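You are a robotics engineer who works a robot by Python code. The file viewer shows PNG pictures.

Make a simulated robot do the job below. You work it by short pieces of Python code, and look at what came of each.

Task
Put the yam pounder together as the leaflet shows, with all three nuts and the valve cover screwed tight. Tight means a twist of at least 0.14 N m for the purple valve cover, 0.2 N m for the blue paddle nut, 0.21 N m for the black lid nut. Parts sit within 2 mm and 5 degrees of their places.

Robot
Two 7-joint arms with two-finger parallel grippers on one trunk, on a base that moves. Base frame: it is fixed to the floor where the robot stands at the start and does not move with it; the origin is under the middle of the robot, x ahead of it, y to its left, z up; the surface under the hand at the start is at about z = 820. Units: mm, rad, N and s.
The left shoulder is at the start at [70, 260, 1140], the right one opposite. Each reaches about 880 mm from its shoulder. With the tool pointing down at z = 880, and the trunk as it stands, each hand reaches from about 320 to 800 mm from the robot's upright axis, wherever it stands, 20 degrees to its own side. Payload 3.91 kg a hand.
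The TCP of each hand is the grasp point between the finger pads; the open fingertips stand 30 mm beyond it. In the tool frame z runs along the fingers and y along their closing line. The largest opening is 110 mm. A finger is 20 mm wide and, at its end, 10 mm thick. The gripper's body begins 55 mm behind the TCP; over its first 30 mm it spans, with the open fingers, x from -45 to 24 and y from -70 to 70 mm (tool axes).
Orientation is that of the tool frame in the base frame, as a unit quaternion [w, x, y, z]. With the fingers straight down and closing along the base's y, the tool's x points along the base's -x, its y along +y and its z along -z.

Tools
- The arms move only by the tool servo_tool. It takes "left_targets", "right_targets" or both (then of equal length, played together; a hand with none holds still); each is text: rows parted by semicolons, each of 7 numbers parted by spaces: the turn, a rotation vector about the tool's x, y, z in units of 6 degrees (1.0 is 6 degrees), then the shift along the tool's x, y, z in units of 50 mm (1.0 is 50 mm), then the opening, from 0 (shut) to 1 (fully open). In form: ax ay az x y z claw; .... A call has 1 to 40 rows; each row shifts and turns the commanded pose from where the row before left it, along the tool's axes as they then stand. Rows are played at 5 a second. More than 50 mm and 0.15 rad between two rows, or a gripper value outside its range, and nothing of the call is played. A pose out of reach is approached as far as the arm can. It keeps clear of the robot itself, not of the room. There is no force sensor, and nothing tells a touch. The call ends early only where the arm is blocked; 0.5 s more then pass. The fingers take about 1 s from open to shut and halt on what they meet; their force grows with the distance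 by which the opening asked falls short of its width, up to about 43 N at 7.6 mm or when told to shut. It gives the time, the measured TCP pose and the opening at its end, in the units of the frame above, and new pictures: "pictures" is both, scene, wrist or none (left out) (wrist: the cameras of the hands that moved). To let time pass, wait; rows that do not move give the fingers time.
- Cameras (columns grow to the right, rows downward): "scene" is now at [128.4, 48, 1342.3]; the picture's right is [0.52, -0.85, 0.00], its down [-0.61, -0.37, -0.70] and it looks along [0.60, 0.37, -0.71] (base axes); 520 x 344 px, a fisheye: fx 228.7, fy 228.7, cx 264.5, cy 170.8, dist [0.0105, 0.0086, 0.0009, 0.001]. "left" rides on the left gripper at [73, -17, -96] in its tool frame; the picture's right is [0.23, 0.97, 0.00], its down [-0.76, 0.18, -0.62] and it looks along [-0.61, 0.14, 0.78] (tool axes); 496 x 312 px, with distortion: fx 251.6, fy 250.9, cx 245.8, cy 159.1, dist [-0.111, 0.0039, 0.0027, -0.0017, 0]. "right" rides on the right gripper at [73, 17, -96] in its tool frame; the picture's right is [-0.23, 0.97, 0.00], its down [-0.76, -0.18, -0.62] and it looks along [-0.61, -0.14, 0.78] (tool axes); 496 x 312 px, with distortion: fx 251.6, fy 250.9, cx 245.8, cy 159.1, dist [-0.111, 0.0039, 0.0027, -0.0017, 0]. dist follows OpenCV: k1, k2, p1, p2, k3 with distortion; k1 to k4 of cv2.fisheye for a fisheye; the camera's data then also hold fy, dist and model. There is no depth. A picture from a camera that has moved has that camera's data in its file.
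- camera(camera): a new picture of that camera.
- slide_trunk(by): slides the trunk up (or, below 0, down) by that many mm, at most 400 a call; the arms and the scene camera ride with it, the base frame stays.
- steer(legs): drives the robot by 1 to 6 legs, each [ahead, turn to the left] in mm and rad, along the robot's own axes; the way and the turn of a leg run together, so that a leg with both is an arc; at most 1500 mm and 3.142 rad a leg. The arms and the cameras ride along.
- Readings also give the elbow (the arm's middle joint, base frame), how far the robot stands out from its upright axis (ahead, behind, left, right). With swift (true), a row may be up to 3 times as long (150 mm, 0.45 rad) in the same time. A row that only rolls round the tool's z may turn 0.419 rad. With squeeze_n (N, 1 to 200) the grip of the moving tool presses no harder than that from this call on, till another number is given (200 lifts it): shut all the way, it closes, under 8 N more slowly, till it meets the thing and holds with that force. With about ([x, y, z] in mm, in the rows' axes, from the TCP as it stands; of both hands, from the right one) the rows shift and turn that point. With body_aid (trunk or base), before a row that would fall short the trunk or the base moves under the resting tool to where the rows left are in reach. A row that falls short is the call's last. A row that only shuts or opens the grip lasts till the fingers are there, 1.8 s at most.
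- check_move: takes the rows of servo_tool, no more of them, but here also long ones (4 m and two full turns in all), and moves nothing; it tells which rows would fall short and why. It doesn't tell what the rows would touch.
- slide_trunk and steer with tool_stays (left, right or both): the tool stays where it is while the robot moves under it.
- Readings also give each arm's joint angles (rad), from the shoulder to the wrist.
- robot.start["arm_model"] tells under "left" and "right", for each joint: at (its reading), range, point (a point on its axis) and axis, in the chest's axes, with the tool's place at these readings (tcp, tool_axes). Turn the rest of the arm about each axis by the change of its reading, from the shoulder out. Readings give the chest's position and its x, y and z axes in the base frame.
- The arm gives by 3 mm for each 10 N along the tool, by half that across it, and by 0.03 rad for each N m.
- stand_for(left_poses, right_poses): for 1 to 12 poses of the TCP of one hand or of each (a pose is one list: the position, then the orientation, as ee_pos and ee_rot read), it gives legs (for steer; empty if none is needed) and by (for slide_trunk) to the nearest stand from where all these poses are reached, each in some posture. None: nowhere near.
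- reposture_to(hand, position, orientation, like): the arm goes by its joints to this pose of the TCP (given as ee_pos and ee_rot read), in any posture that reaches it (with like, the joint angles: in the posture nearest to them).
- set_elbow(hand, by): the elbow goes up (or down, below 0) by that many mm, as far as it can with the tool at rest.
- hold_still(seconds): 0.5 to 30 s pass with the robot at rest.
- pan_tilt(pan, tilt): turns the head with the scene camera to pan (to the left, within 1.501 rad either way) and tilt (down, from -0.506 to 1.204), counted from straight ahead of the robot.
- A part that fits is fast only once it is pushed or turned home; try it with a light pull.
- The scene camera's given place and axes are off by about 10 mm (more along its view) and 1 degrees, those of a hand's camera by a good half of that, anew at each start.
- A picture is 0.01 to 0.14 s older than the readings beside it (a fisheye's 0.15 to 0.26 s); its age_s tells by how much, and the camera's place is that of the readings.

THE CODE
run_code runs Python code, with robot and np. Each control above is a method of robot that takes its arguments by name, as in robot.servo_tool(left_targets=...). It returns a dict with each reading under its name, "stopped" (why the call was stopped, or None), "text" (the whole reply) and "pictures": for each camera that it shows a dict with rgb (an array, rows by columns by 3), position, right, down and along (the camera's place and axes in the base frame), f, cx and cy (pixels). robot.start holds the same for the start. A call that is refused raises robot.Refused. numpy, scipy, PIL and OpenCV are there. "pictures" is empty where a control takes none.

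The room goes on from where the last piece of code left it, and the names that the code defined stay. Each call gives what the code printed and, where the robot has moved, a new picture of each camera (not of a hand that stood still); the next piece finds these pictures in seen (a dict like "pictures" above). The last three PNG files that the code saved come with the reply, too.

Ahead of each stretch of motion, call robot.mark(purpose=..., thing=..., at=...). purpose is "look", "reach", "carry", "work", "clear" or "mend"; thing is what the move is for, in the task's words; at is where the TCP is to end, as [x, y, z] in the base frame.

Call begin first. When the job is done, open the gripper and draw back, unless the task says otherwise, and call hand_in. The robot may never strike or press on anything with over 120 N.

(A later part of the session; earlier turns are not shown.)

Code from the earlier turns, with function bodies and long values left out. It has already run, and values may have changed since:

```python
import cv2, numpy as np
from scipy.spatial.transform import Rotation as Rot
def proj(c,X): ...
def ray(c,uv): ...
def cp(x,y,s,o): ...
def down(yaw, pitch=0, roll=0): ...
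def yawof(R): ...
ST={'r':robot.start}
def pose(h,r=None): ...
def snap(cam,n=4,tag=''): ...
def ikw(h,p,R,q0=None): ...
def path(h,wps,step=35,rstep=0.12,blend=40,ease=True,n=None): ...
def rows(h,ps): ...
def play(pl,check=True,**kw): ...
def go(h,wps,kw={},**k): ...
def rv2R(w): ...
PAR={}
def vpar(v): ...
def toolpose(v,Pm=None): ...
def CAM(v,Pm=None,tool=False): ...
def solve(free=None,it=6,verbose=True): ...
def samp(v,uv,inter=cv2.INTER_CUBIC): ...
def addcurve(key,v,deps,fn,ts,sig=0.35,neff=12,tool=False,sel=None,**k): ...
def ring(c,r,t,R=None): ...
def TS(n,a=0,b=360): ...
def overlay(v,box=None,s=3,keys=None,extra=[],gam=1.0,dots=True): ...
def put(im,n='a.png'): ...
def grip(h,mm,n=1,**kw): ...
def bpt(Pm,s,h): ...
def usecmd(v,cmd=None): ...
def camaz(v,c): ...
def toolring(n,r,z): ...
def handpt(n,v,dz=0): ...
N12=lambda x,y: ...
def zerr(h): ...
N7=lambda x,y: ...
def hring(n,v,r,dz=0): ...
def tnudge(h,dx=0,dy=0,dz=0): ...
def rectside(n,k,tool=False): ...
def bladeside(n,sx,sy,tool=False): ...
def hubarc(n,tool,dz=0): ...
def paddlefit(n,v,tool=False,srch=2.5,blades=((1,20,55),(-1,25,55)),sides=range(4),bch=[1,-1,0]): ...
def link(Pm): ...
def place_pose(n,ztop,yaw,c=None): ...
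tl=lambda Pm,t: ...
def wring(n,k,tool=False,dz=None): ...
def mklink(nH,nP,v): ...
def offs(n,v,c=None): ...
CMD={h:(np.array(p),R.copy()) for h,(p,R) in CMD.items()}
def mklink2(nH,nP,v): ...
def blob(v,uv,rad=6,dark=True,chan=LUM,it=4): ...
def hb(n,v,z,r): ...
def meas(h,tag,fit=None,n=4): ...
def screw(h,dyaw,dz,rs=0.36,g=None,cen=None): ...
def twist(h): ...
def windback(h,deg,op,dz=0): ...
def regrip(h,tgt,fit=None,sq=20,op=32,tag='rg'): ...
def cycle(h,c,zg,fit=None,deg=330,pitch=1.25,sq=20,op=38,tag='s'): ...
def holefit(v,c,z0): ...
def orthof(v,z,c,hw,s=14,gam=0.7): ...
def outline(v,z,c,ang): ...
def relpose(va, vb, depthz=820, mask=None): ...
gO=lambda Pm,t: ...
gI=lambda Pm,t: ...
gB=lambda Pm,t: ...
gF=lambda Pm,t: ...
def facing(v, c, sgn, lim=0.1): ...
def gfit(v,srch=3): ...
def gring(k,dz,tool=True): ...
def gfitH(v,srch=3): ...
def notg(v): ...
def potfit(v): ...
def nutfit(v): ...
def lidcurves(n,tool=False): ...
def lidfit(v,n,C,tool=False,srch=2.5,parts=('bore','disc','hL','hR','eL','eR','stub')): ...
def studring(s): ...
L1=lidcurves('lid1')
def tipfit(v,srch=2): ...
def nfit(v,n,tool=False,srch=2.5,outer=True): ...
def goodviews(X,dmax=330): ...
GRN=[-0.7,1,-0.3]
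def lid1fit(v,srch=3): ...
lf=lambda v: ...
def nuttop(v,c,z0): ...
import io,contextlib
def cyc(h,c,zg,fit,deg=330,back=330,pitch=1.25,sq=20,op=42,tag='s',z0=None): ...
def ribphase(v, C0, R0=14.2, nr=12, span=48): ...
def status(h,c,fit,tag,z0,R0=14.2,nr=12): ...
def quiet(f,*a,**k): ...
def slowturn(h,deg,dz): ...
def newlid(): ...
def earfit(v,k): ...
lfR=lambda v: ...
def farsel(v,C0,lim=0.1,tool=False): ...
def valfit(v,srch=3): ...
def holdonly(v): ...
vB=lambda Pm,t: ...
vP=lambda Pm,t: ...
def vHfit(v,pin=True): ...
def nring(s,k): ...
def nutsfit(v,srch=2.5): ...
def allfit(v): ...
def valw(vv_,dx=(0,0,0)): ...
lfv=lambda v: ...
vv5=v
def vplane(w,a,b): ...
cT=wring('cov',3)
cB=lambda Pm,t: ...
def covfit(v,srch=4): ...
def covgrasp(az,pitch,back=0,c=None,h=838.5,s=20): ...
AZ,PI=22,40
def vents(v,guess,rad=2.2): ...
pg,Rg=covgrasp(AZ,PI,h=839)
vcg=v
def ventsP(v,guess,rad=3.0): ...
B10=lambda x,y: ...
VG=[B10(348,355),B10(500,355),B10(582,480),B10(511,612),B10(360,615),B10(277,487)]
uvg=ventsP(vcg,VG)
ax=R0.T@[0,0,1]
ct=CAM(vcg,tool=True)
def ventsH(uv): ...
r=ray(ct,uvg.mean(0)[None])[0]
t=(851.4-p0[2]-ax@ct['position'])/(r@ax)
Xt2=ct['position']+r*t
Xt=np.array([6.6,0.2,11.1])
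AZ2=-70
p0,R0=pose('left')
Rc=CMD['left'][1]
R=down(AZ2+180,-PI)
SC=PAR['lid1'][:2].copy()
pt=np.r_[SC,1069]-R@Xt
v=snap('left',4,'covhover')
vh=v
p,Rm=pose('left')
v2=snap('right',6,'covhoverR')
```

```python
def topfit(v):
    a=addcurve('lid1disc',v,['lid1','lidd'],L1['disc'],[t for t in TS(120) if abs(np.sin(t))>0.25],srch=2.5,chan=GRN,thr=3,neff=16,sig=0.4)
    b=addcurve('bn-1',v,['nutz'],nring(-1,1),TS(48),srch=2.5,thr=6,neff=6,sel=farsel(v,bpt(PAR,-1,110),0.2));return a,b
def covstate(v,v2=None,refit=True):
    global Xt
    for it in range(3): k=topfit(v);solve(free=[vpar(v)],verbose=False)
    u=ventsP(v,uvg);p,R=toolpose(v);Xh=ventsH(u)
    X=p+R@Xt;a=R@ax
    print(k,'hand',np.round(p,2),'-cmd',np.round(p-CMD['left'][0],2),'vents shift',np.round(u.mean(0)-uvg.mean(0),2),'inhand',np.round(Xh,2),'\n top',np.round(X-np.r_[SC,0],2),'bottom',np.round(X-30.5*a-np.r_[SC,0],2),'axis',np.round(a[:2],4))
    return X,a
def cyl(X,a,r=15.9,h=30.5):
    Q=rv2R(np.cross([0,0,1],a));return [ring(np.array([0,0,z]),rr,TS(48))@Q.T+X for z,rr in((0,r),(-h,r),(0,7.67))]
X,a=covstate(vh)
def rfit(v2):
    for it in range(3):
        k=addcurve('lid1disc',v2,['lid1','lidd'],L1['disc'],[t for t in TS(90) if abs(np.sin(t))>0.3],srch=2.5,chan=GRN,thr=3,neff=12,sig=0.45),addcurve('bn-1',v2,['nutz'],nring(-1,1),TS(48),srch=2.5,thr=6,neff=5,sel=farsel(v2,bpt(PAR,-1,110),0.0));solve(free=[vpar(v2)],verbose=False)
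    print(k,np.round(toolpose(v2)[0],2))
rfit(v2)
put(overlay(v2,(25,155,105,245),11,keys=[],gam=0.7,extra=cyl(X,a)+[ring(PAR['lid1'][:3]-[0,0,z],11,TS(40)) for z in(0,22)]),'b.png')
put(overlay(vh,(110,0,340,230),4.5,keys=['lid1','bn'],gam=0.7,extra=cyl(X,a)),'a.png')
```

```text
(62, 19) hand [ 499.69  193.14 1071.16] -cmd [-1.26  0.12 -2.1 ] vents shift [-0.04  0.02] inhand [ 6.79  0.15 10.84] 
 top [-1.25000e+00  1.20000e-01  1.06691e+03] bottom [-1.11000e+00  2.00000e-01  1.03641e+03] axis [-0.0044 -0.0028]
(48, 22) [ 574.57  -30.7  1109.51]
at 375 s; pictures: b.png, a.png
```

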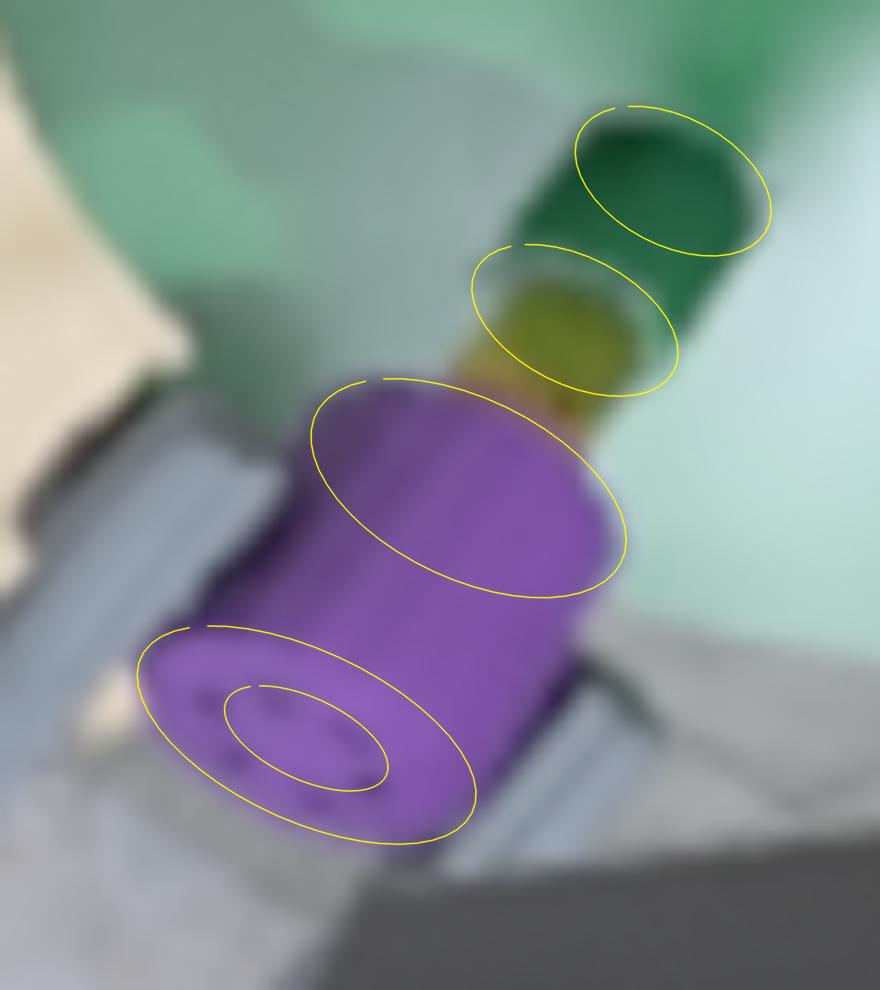

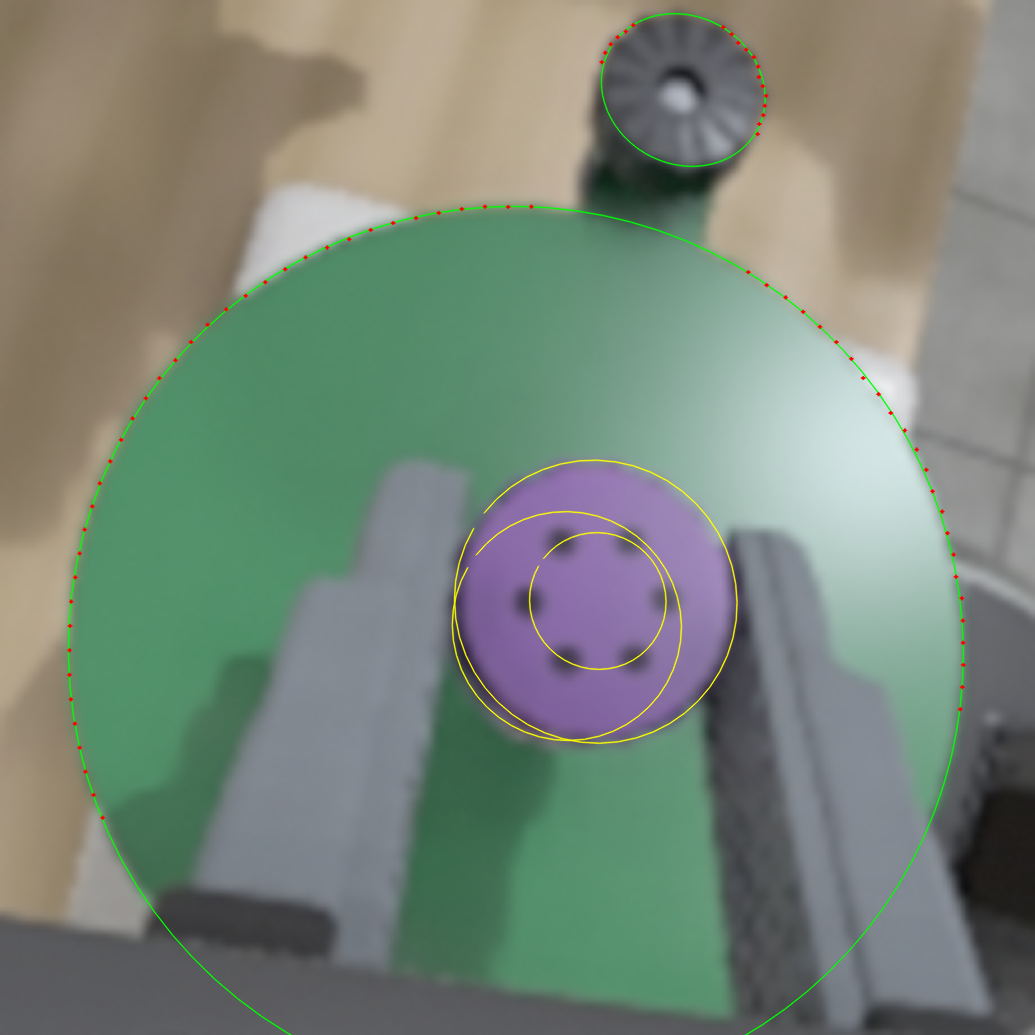

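```python
p,R=CMD['left'];Q=rv2R(0.7*np.cross(a,[0,0,1]))
p1=p+[1.15,-0.2,-20.2]
go('left',[(p+[1.15,-0.2,-6],Q@R,0),(p1,Q@R,0)],step=8,blend=3)
v=snap('left',4,'cov2');p,Rm=pose('left');v['bp']=(p,Rm);v['cmd']=CMD['left']
X,a=covstate(v)
v2=snap('right',6,'cov2R');usecmd(v2);rfit(v2)
put(overlay(v2,(25,150,105,240),11,keys=[],gam=0.7,extra=cyl(X,a)+[ring(PAR['lid1'][:3]-[0,0,z],11,TS(40)) for z in(22,)]),'b.png')
```

```text
NOTE ["left joints allow a turn about the tool's z of: [1.745, -4.189]"]
t 376.2 left cmd [ 502.1  192.8 1053.1] yaw 110.2 err [-1.1 -0.9 -2.4] [ 0.0032 -0.0064 -0.0014] w 31.8 q [1.834, 0.506, -1.684, 2.328, -0.777, -0.089, -1.183]
(67, 6) hand [ 501.55  192.21 1049.81] -cmd [-0.55 -0.61 -3.25] vents shift [-0.01 -0.02] inhand [ 6.82  0.16 10.84] 
 top [ 6.10000e-01 -8.10000e-01  1.04555e+03] bottom [ 6.40000e-01 -7.20000e-01  1.01505e+03] axis [-0.0012 -0.0028]
(47, 21) [ 574.68  -30.85 1109.33]
at 376 s; pictures: scene, left, b.png
```

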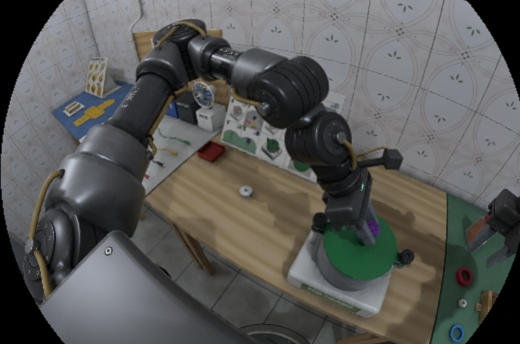

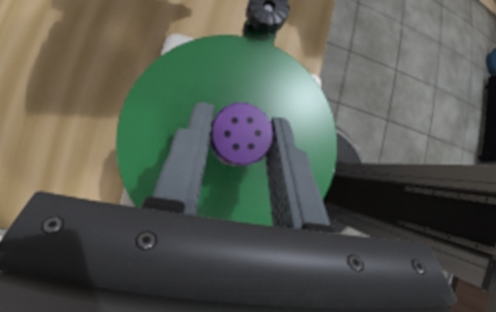

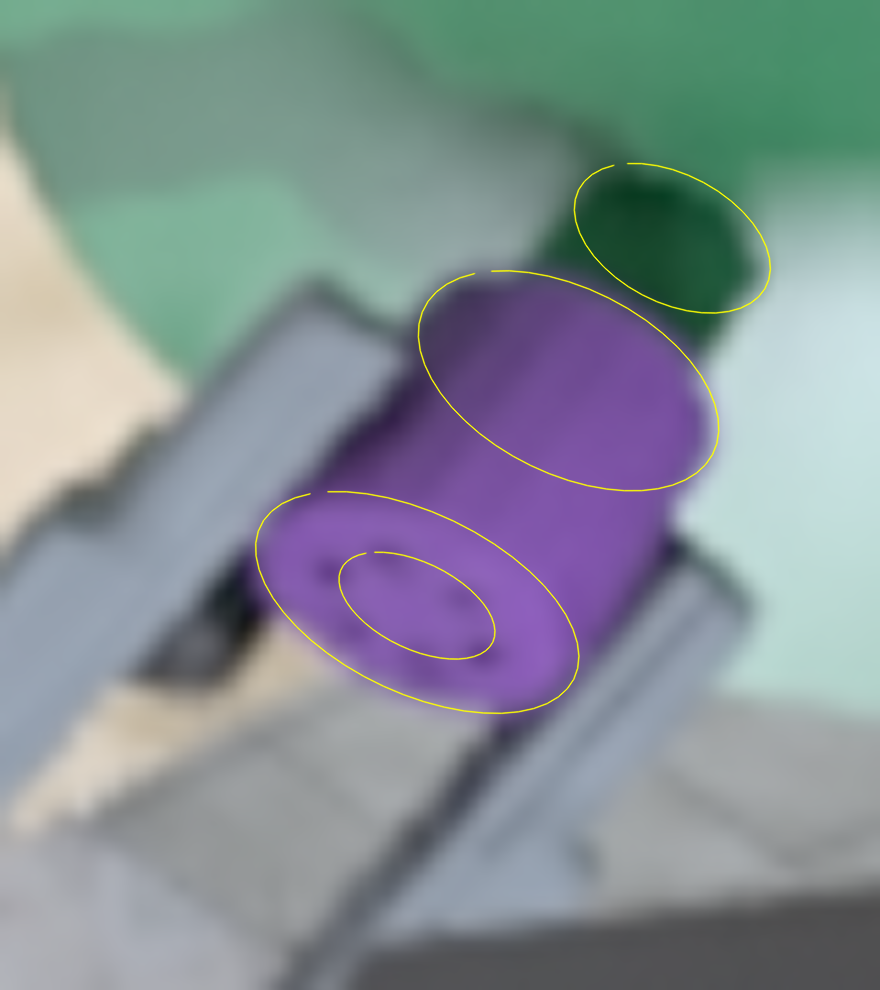

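```python
p,R=CMD['left'];c=p+[-0.55,0.7,0]
play({'left':[(c+[0,0,dz],R,0) for dz in (-0.3,-2,-4,-5.5)]},check=False)
def look(tag):
    v=snap('left',4,tag);p,Rm=pose('left');v['bp']=(p,Rm);v['cmd']=CMD['left'];return v,covstate(v)
v,(X,a)=look('cov3')
for dz in (-8.5,-11.5):
    if toolpose(v)[0][2]-CMD['left'][0][2]>-1.2: break
    play({'left':[(c+[0,0,dz],R,0)]},check=False);v,(X,a)=look('cov4')
v2=snap('right',6,'cov3R');usecmd(v2);rfit(v2)
put(overlay(v2,(25,150,105,240),11,keys=[],gam=0.7,extra=cyl(X,a)+[ring(PAR['lid1'][:3]-[0,0,z],11,TS(40)) for z in(22,)]),'b.png')
```

```text
NOTE ["left joints allow a turn about the tool's z of: [1.745, -4.189]"]
t 377.3 left cmd [ 501.6  193.5 1047.6] yaw 110.2 err [-1.3 -1.8 -2.1] [ 0.0033 -0.0074 -0.004 ] w 31.8 q [1.829, 0.508, -1.702, 2.334, -0.763, -0.105, -1.196]
(69, 5) hand [ 500.83  192.84 1044.84] -cmd [-0.72 -0.68 -2.72] vents shift [-0.    0.04] inhand [ 6.79  0.16 10.83] 
 top [-1.30000e-01 -1.80000e-01  1.04057e+03] bottom [-9.00000e-02 -8.00000e-02  1.01007e+03] axis [-0.0013 -0.0034]
NOTE ["left joints allow a turn about the tool's z of: [1.745, -4.189]"]
t 377.9 left cmd [ 501.6  193.5 1044.6] yaw 110.2 err [-0.9 -0.4 -0.8] [ 0.0015 -0.0076  0.0006] w 31.4 q [1.824, 0.506, -1.703, 2.33, -0.763, -0.106, -1.199]
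(69, 4) hand [ 501.01  193.02 1042.93] -cmd [-0.55 -0.5  -1.63] vents shift [-0.06 -0.07] inhand [ 6.74  0.15 11.01] 
 top [9.00000e-02 0.00000e+00 1.03869e+03] bottom [1.40000e-01 3.00000e-02 1.00819e+03] axis [-0.0017 -0.0008]
NOTE ["left joints allow a turn about the tool's z of: [1.745, -4.189]"]
t 378.3 left cmd [ 501.6  193.5 1041.6] yaw 110.2 err [-0.9 -0.3  2.2] [ 0.0015 -0.0076  0.0006] w 31.4 q [1.822, 0.508, -1.702, 2.33, -0.763, -0.108, -1.201]
(69, 4) hand [ 500.84  193.09 1043.05] -cmd [-0.71 -0.44  1.49] vents shift [-0.05 -0.14] inhand [ 6.75  0.15 11.05] 
 top [-9.00000e-02  6.00000e-02  1.03882e+03] bottom [-1.00000e-02  9.00000e-02  1.00832e+03] axis [-0.0025 -0.0009]
(49, 23) [ 574.05  -31.1  1110.01]
at 378 s; pictures: scene, left, b.png
```

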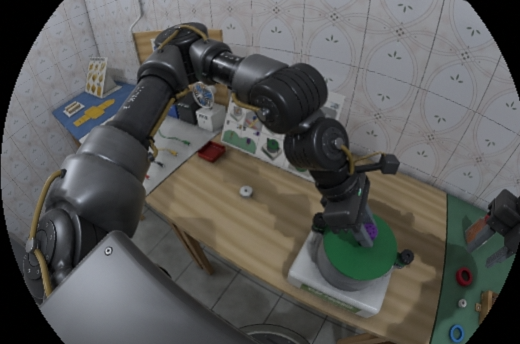

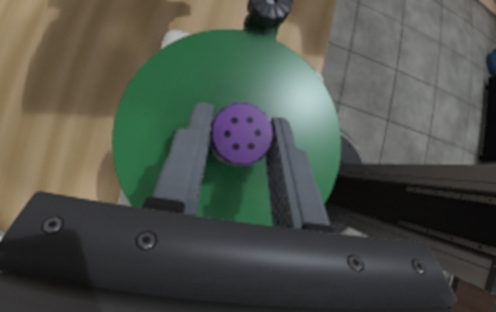

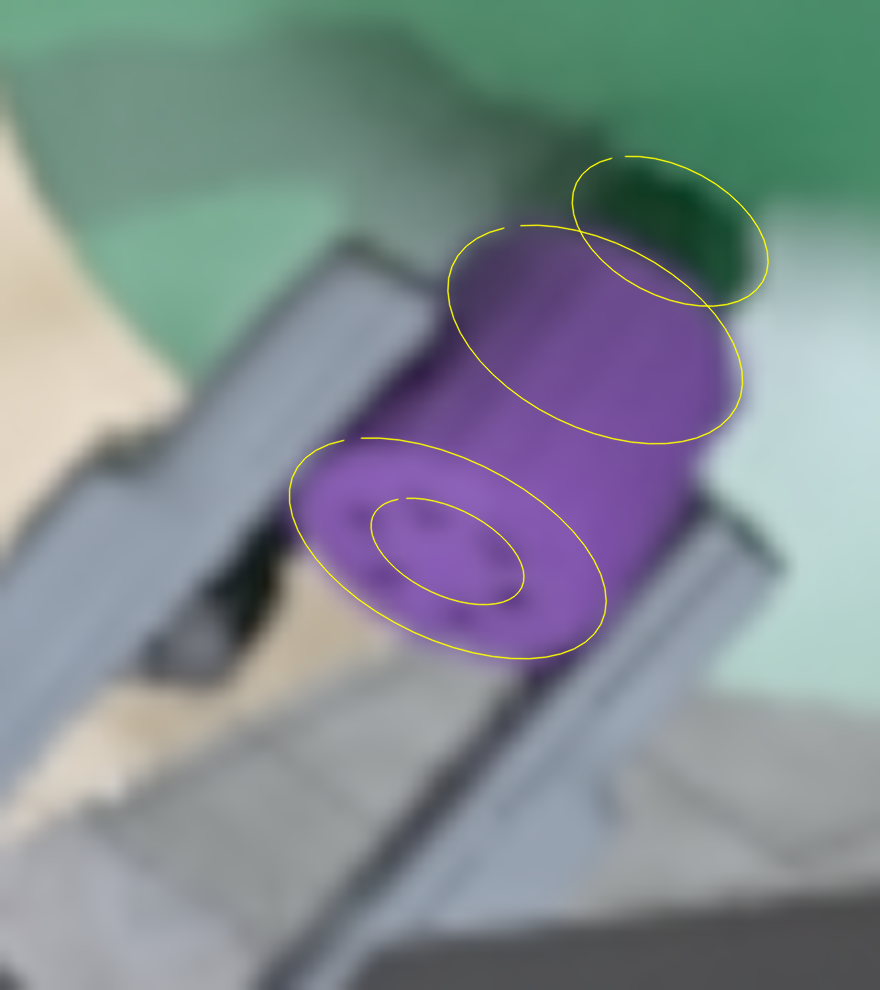

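```python
robot.mark(purpose='work',thing='purple valve cover',at=[505,181.5,1045])
p,R=CMD['left'];pt,Rt=toolpose(v)
play({'left':[(p+[0,0,4.0],R,0),(p+[0,0,4.0],R,48/110)]},check=False)
v=snap('left',4,'cov5');pm,Rm=pose('left');v['bp']=(pm,Rm);v['cmd']=CMD['left'];X,a=covstate(v)
pt,Rt=toolpose(v);CMD['left']=(pt.copy(),rv2R(0.6*Rot.from_matrix(Rt@R.T).as_rotvec())@R)
s0=20.;h0=(pt+Rt[:,2]*s0)[2];print(pt+Rt[:,2]*s0)
pl=[]
for t in (0.1,0.27,0.45,0.63,0.8,0.93,1.0):
    Rk=down(110+12*t,-PI*(1-t));pl.append((np.r_[SC,h0+(1047-s0-h0)*t]-Rk[:,2]*s0,Rk,48/110))
C0=CMD['left'];CMD['left']=pl[-1][:2];pl+=screw('left',208,0,rs=0.41,g=48/110);CMD['left']=C0
play({'left':pl},check=True)
v=meas('left','cov6',fit=lfv)
put(overlay(v,s=3,keys=['lid1','bn'],gam=0.7,extra=cyl(np.r_[SC,1038.8],np.array([0,0,1.]))),'a.png')
v2=snap('right',6,'cov6R');usecmd(v2);rfit(v2)
put(overlay(v2,(25,150,105,240),11,keys=[],gam=0.7,extra=cyl(np.r_[SC,1038.8],np.array([0,0,1.]))),'b.png')
```

```text
NOTE ["left joints allow a turn about the tool's z of: [1.745, -4.189]"]
t 379.2 left cmd [ 501.6  193.5 1045.6] yaw 110.2 err [-2.2 -1.7 -0.8] [ 0.0015 -0.0076  0.0006] w 47.5 q [1.822, 0.51, -1.7, 2.337, -0.763, -0.112, -1.197]
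(59, 3) hand [ 499.25  192.9  1043.02] -cmd [-2.31 -0.63 -2.54] vents shift [-2.68 -1.76] inhand [ 7.35 -1.33 11.14] 
 top [-1.69000e+00 -1.30000e-01  1.03878e+03] bottom [-1.61000e+00 -8.00000e-02  1.00828e+03] axis [-0.0028 -0.0017]
[ 503.71693805  180.82103834 1027.71944612]
NOTE ["left joints allow a turn about the tool's z of: [5.934, -0.175]"]
t 383.0 left cmd [ 504.9  181.5 1047. ] yaw -30.0 err [ 2.2 -0.4 -0.5] [ 0.0019 -0.0005  0.0036] w 47.5 q [2.063, 0.021, -1.747, 1.991, -1.216, 0.38, 2.805]
  meas cov6 (43, [24, 0]) [ 506.01  181.3  1046.72] -cmd [ 1.07 -0.2  -0.28] rot [ 0.0021 -0.0001  0.0035]
(47, 23) [ 574.49  -31.04 1109.57]
at 383 s; pictures: scene, left, a.png, b.png
```

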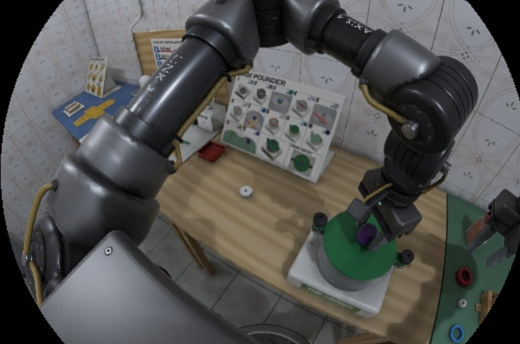

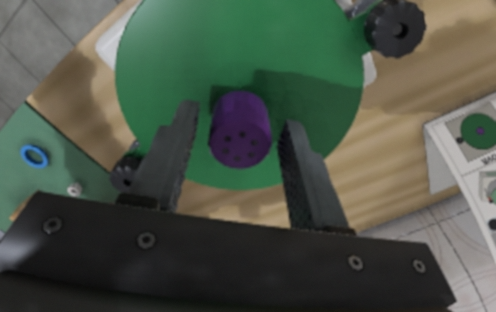

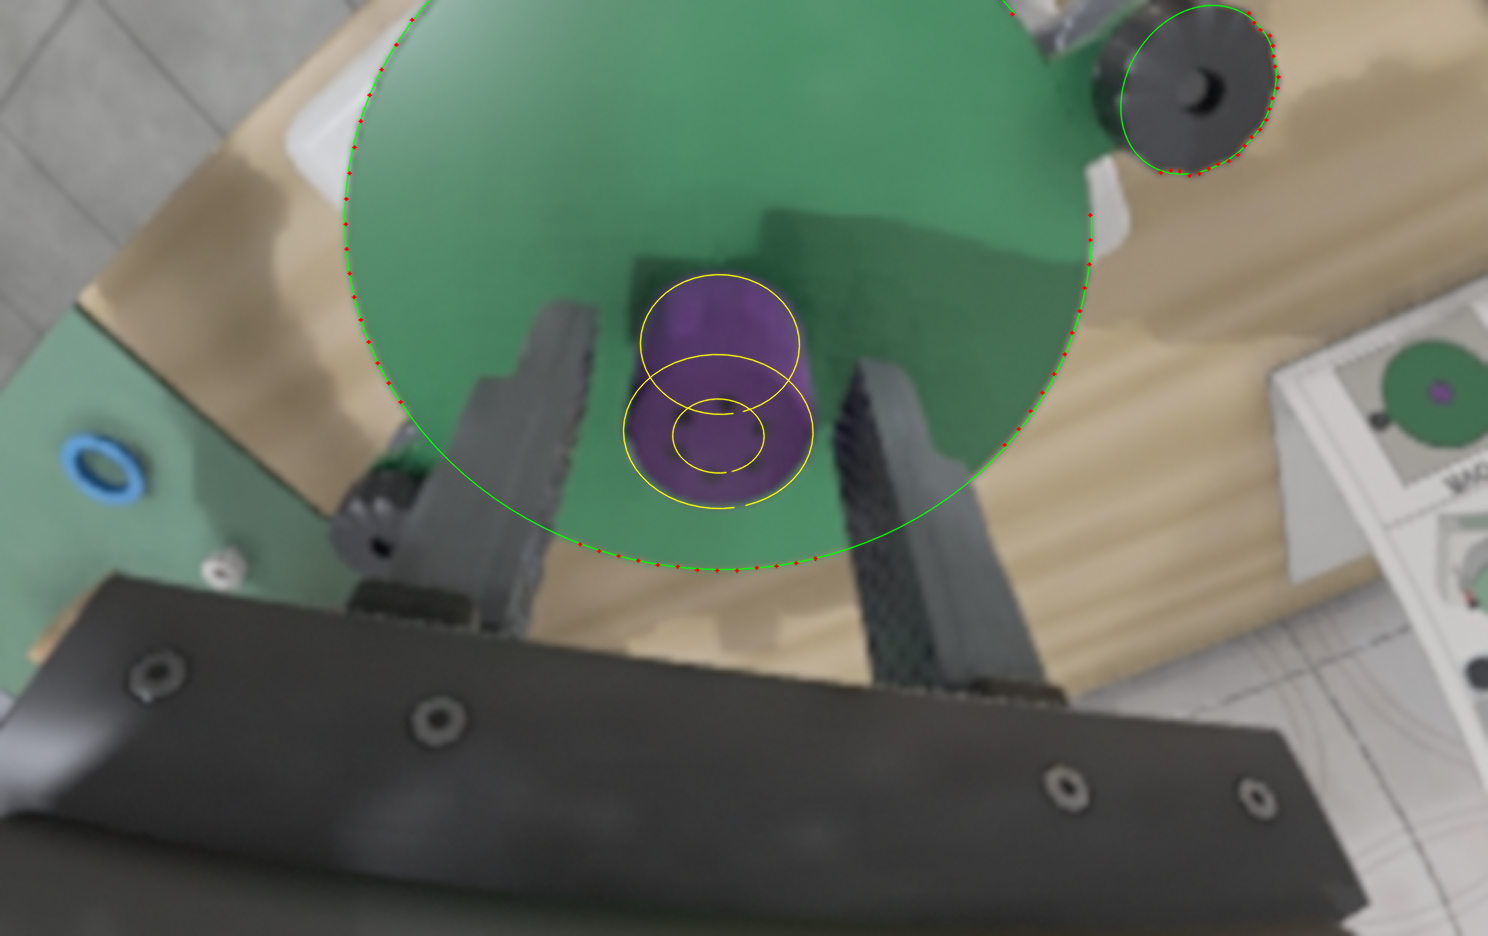

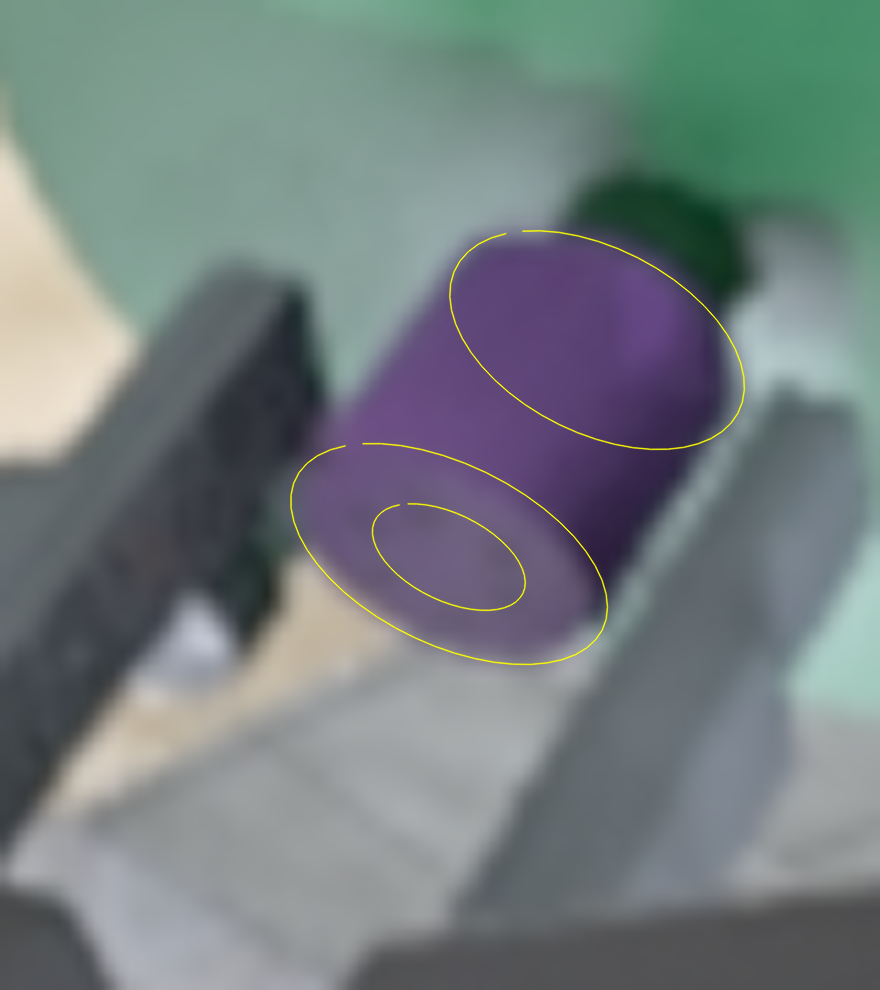

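```python
def ventfit(v,z0):
    f=v['rgbf'];ch=cv2.GaussianBlur(((f[...,0]+f[...,2])/2-f[...,1])+0.25*f.sum(2)/3,(0,0),0.7);w=dict(v);w['rgbf']=np.repeat(ch[...,None],3,2).astype(np.float32);c=CAM(v)
    def cost(x):
        A_=np.radians(x[1]+np.arange(6)*60);P_=lambda da:np.stack([SC[0]+x[2]+7.67*np.cos(A_+da),SC[1]+x[3]+7.67*np.sin(A_+da),np.full(6,x[0])],1)
        return (samp(w,proj(c,P_(0))[None])[0,:,0]-samp(w,proj(c,P_(np.pi/6))[None])[0,:,0]).mean()+0.8*(x[2]**2+x[3]**2)
    g=[(cost([z,a,0,0]),z,a) for z in np.arange(z0-4,z0+4.1,0.5) for a in range(0,60,4)];_,z,a=min(g)
    from scipy.optimize import minimize
    o=minimize(cost,[z,a,0,0],method='Nelder-Mead',options=dict(initial_simplex=np.array([z,a,0,0])+np.vstack([np.zeros(4),np.diag([0.5,3,0.3,0.3])]),xatol=0.02,fatol=0.001));return o.x,o.fun
def cstat(tag,z0):
    with contextlib.redirect_stdout(io.StringIO()): v=meas('left',tag,lfv)
    x,fn=ventfit(v,z0);y=yawof(toolpose(v)[1]);v['vent']=x
    print(tag,'yaw %.1f hand %s top %.2f vent world %.1f in-hand %.1f (%.1f) twist %.4f w %.1f j7 %.3f'%(y,np.round(toolpose(v)[0]-np.r_[SC,0],2),x[0],x[1]%60,(x[1]-y)%60,fn,twist('left'),v['r']['left_width'],v['r']['left_joint angles'][6]));return v
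p,R=CMD['left'];CMD['left']=(toolpose(v)[0].copy(),R);p1=np.r_[SC,1046.5]
quiet(play,{'left':[(p1,R,42/110),(p1,R,0),(p1-[0,0,2],R,0)]},check=False,squeeze_n=18)
v0=cstat('cs0',1038.8)
quiet(play,{'left':screw('left',-328,-1.2,rs=0.38)})
v=cstat('cs1',1037.5)
put(np.hstack([overlay(w,(205,80,280,180),8,keys=[],gam=0.6,extra=cyl(np.r_[SC,w['vent'][0]],np.array([0,0,1.]))) for w in (v0,v)]),'a.png')
```

```text
cs0 yaw -29.8 hand [-1.00000e-02 -1.30000e-01  1.04652e+03] top 1039.82 vent world 32.2 in-hand 2.0 (-19.2) twist 0.0016 w 32.1 j7 2.806
cs1 yaw 2.1 hand [-2.00000e-02 -4.00000e-02  1.04453e+03] top 1037.68 vent world 3.7 in-hand 1.6 (-29.8) twist 0.0011 w 32.1 j7 -2.826
at 388 s; pictures: scene, left, a.png
```

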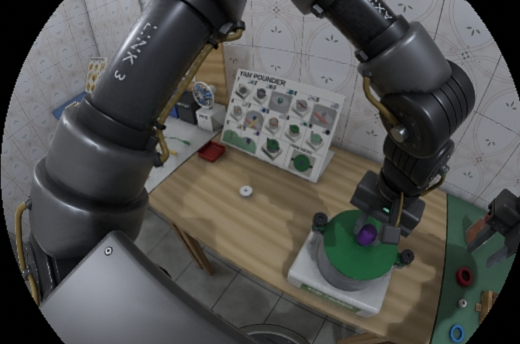

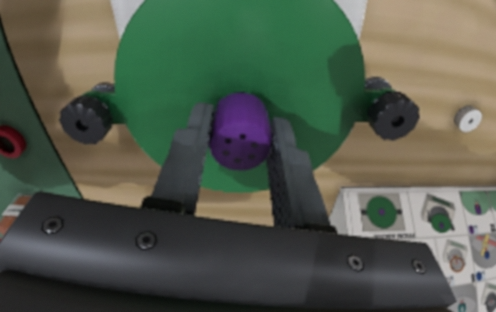

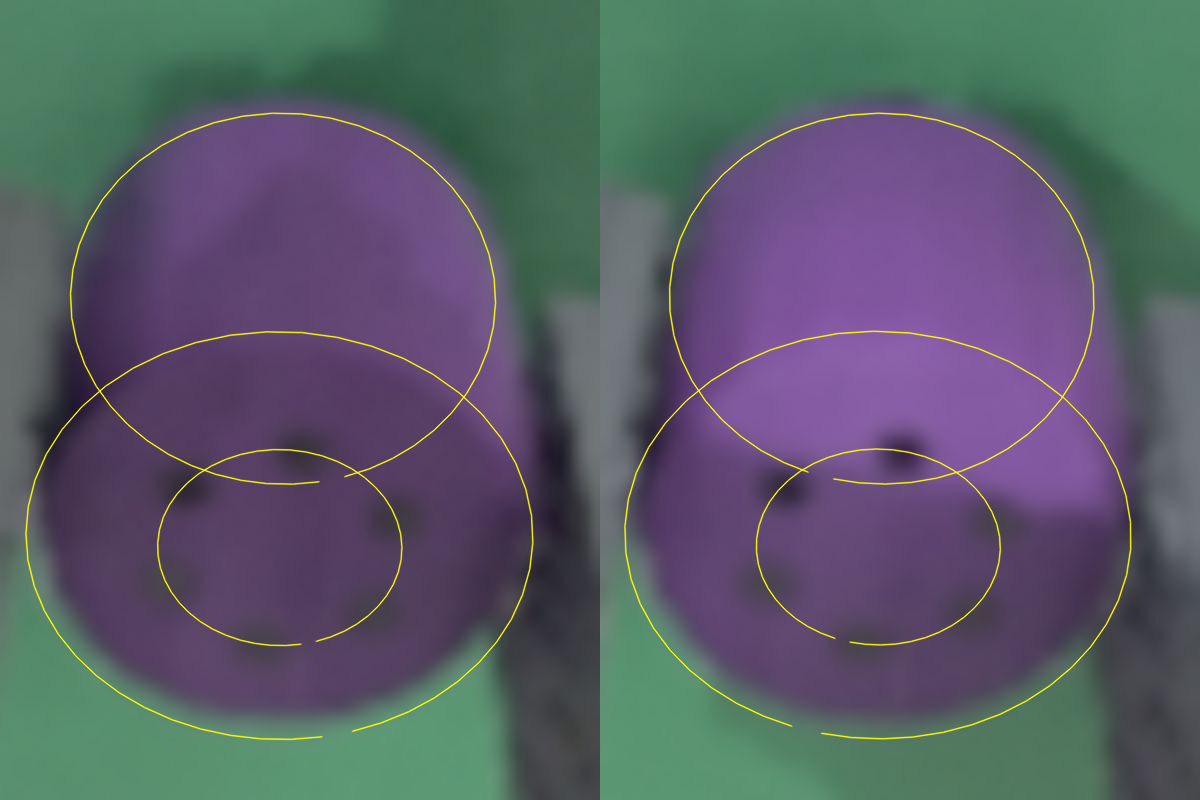

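```python
def dphase(a,b): return (b-a+30)%60-30
def inhand(v): return (v['vent'][1]-yawof(toolpose(v)[1]))%60
top=v['vent'][0];done=False;ims=[]
for i in range(3):
    zg=top+9
    quiet(windback,'left',328,46,dz=zg-CMD['left'][0][2])
    quiet(regrip,'left',[SC[0],SC[1],zg],lfv,sq=18,op=40,tag='cv%d'%i);v0=cstat('g%d'%i,top);tw0=twist('left')
    for j in range(2):
        quiet(play,{'left':screw('left',-164,-1.0,rs=0.38)});v=cstat(' h%d'%j,top-1);top=v['vent'][0]
        if abs(dphase(inhand(v0),inhand(v)))>4 or twist('left')>tw0+0.012: done=True;break
    ims.append(np.hstack([overlay(w,(205,80,280,180),4,keys=[],gam=0.6) for w in (v0,v)]))
    if done: break
put(np.hstack(ims),'a.png')
v2=snap('right',6,'cov7R');usecmd(v2);rfit(v2)
put(overlay(v2,(25,150,105,240),11,keys=[],gam=0.7,extra=cyl(np.r_[SC,top-0.7],np.array([0,0,1.]))),'b.png')
```

```text
g0 yaw -29.7 hand [ 2.10000e-01 -1.50000e-01  1.04648e+03] top 1037.79 vent world 4.3 in-hand 34.0 (-19.3) twist 0.0060 w 32.3 j7 2.806
 h0 yaw 166.0 hand [-3.50000e-01  2.40000e-01  1.04515e+03] top 1036.70 vent world 20.0 in-hand 34.0 (-28.0) twist -0.0024 w 32.3 j7 -0.017
 h1 yaw 1.7 hand [ 2.20000e-01 -2.00000e-02  1.04466e+03] top 1036.01 vent world 35.8 in-hand 34.1 (-29.2) twist -0.0049 w 32.3 j7 -2.833
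g1 yaw -29.9 hand [ 3.9000e-01 -3.7000e-01  1.0446e+03] top 1036.10 vent world 35.9 in-hand 5.8 (-19.6) twist 0.0016 w 32.4 j7 2.806
 h0 yaw 165.9 hand [-4.00000e-01  2.00000e-01  1.04331e+03] top 1034.98 vent world 51.7 in-hand 5.8 (-28.0) twist -0.0024 w 32.4 j7 -0.019
 h1 yaw 1.8 hand [ 4.90000e-01 -3.00000e-02  1.04272e+03] top 1034.26 vent world 7.3 in-hand 5.5 (-31.2) twist -0.0029 w 32.4 j7 -2.831
g2 yaw -29.9 hand [ 5.60000e-01 -2.60000e-01  1.04275e+03] top 1034.16 vent world 7.6 in-hand 37.5 (-19.7) twist 0.0036 w 31.8 j7 2.805
 h0 yaw 166.3 hand [   1.11    0.   1041.38] top 1033.66 vent world 31.9 in-hand 45.6 (-27.7) twist 0.0038 w 31.4 j7 -0.017
(46, 24) [ 574.37  -31.15 1109.54]
at 416 s; pictures: scene, left, a.png, b.png
```

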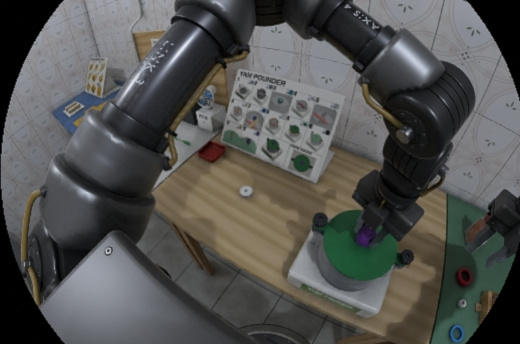

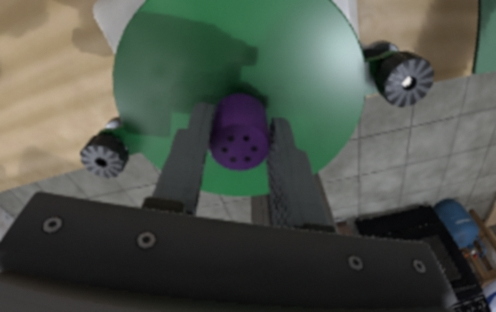

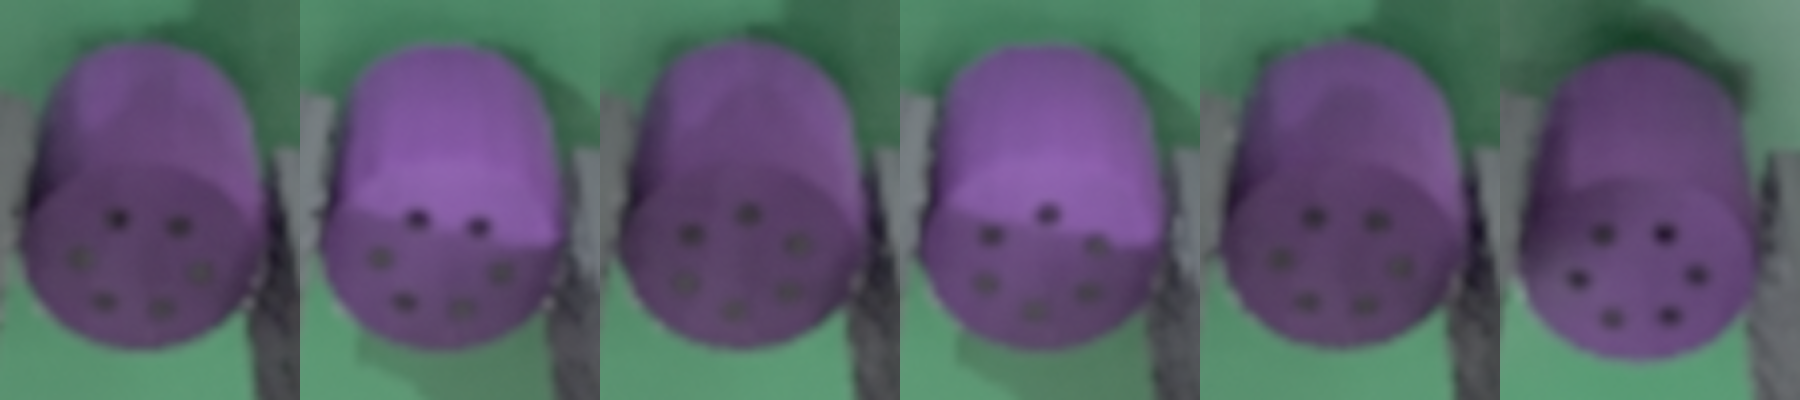

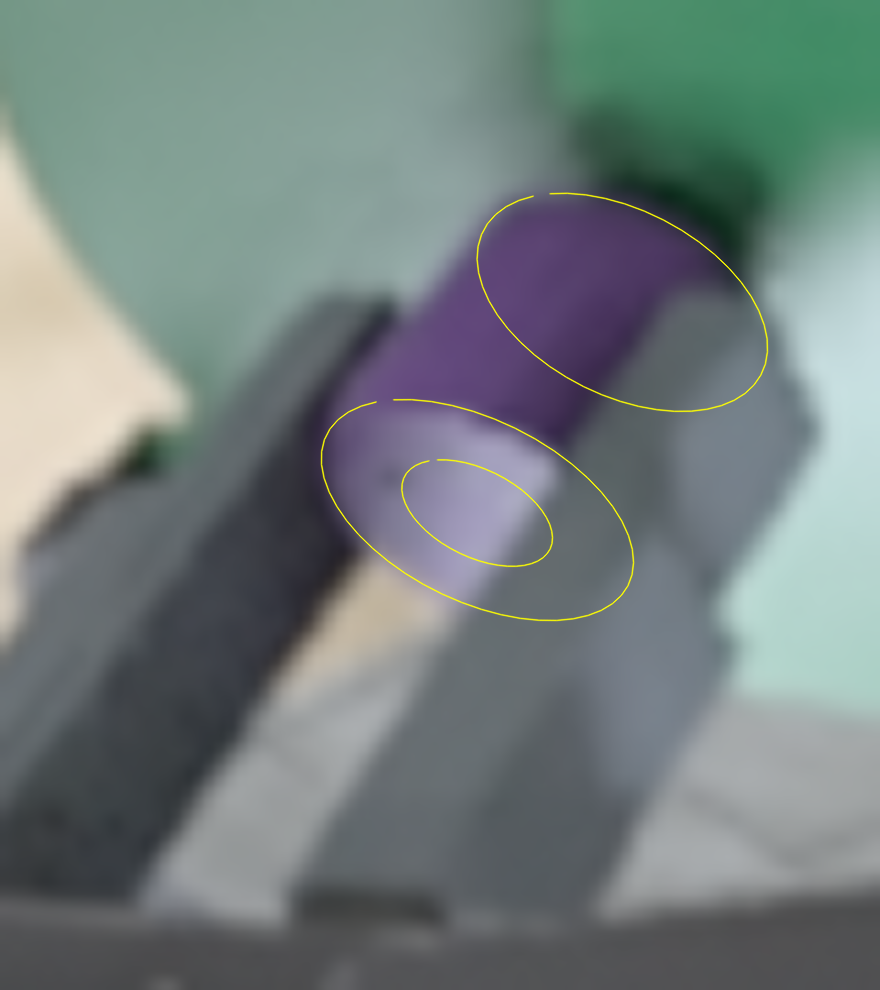

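```python
quiet(grip,'left',0,squeeze_n=30)
va=cstat('T0',1033.6);tw0=twist('left')
for i in range(2):
    slowturn('left',-7,0);vb=cstat('T%d'%(i+1),1033.6)
    if twist('left')>tw0+0.008: break
print('cover turned by',round(dphase(va['vent'][1],vb['vent'][1]),1))
```

```text
T0 yaw 166.3 hand [1.11000e+00 4.00000e-02 1.04138e+03] top 1033.70 vent world 31.7 in-hand 45.4 (-26.3) twist 0.0038 w 31.5 j7 -0.019
T1 yaw 159.8 hand [ 1.17000e+00 -1.10000e-01  1.04149e+03] top 1033.56 vent world 31.7 in-hand 51.9 (-27.8) twist 0.0125 w 31.9 j7 -0.129
cover turned by -0.0
at 417 s; pictures: scene, left
```

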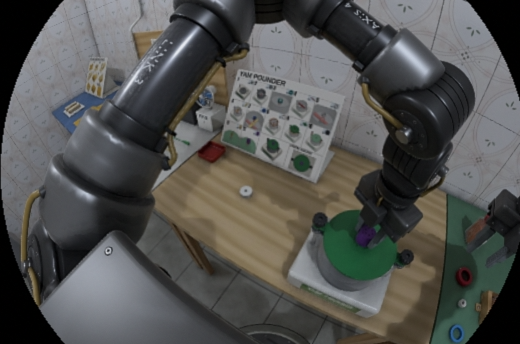

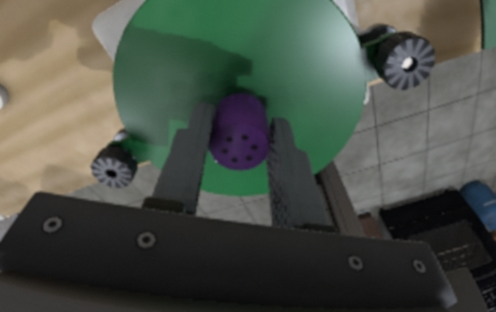

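```python
t0=twist('left');j0=ST['r']['left_joint angles'][6]
robot.mark(purpose='clear',thing='purple valve cover',at=[505,181.5,1090])
quiet(grip,'left',46);vc2=cstat('rel',1033.6)
print('spring-back: reading %.4f j7 %.3f'%(t0-twist('left'),ST['r']['left_joint angles'][6]-j0));relpose(vb,vc2)
put(overlay(vc2,s=3,keys=['lid1','bn'],gam=0.7,dots=False),'a.png')
```

```text
rel yaw 159.0 hand [ 1.20000e+00 -4.10000e-01  1.04131e+03] top 1033.69 vent world 32.1 in-hand 53.0 (-33.0) twist -0.0016 w 45.9 j7 -0.143
spring-back: reading 0.0141 j7 -0.014
rel 109 [0.1  0.19 0.  ] [-0.0051 -0.0008 -0.012 ] med res 0.27
at 418 s; pictures: scene, left, a.png
```

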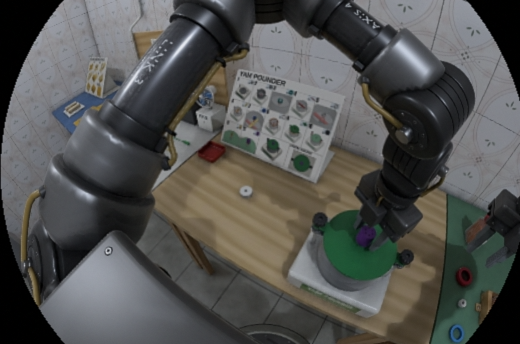

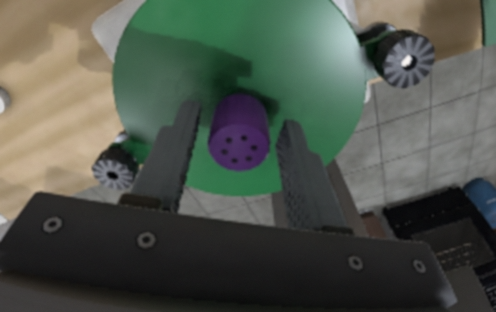

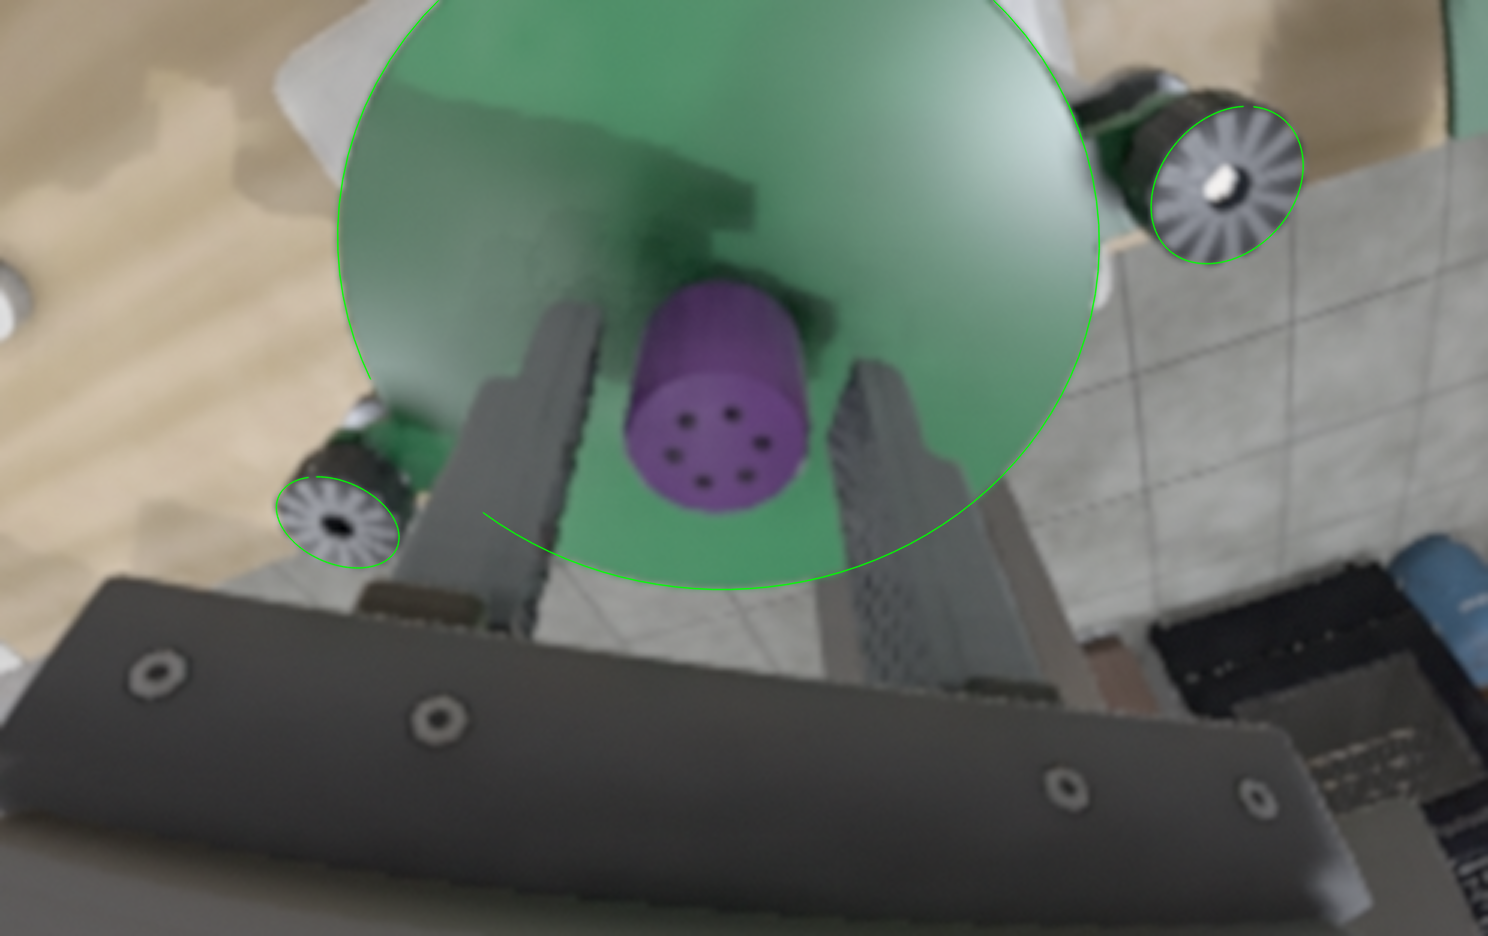

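```python
p,R=CMD['left']
robot.mark(purpose='clear',thing='purple valve cover',at=[500,370,1115])
go('left',[(p+[0,0,58],R,46),([500,370,1115],R,46)],blend=25)
s_=snap('scene',8,'final');vl_=snap('left',6,'finalL');usecmd(vl_);vr_=snap('right',6,'finalR');usecmd(vr_)
put(overlay(s_,s=3,gam=0.8),'a.png')
rfit(vr_)
put(np.hstack([overlay(vr_,(0,20,230,240),3.4,keys=[],gam=0.7,extra=cyl(np.r_[SC,1033],np.array([0,0,1.]))[:2]+[L1['disc'](PAR,TS(90))]),overlay(vl_,(266,0,496,220),3.4,keys=[],gam=0.7)]),'b.png')
put(np.vstack([np.hstack([orthof(w,1009.8,bpt(PAR,s,0)[:2],19,10,0.6) for w in (vv5,vc2)]) for s in (1,-1)]),'c.png')
```

```text
NOTE ["left joints allow a turn about the tool's z of: [2.443, -3.491]"]
t 420.5 left cmd [ 500.  370. 1115.] yaw 159.0 err [ 0.4  1.1 -0.1] [ 0.0004  0.002  -0.0055] w 45.9 q [2.382, 0.45, -2.079, 2.119, -1.094, 0.557, -0.567]
(53, 23) [ 574.22  -31.23 1109.98]
at 420 s; pictures: scene, left, a.png, b.png, c.png
```

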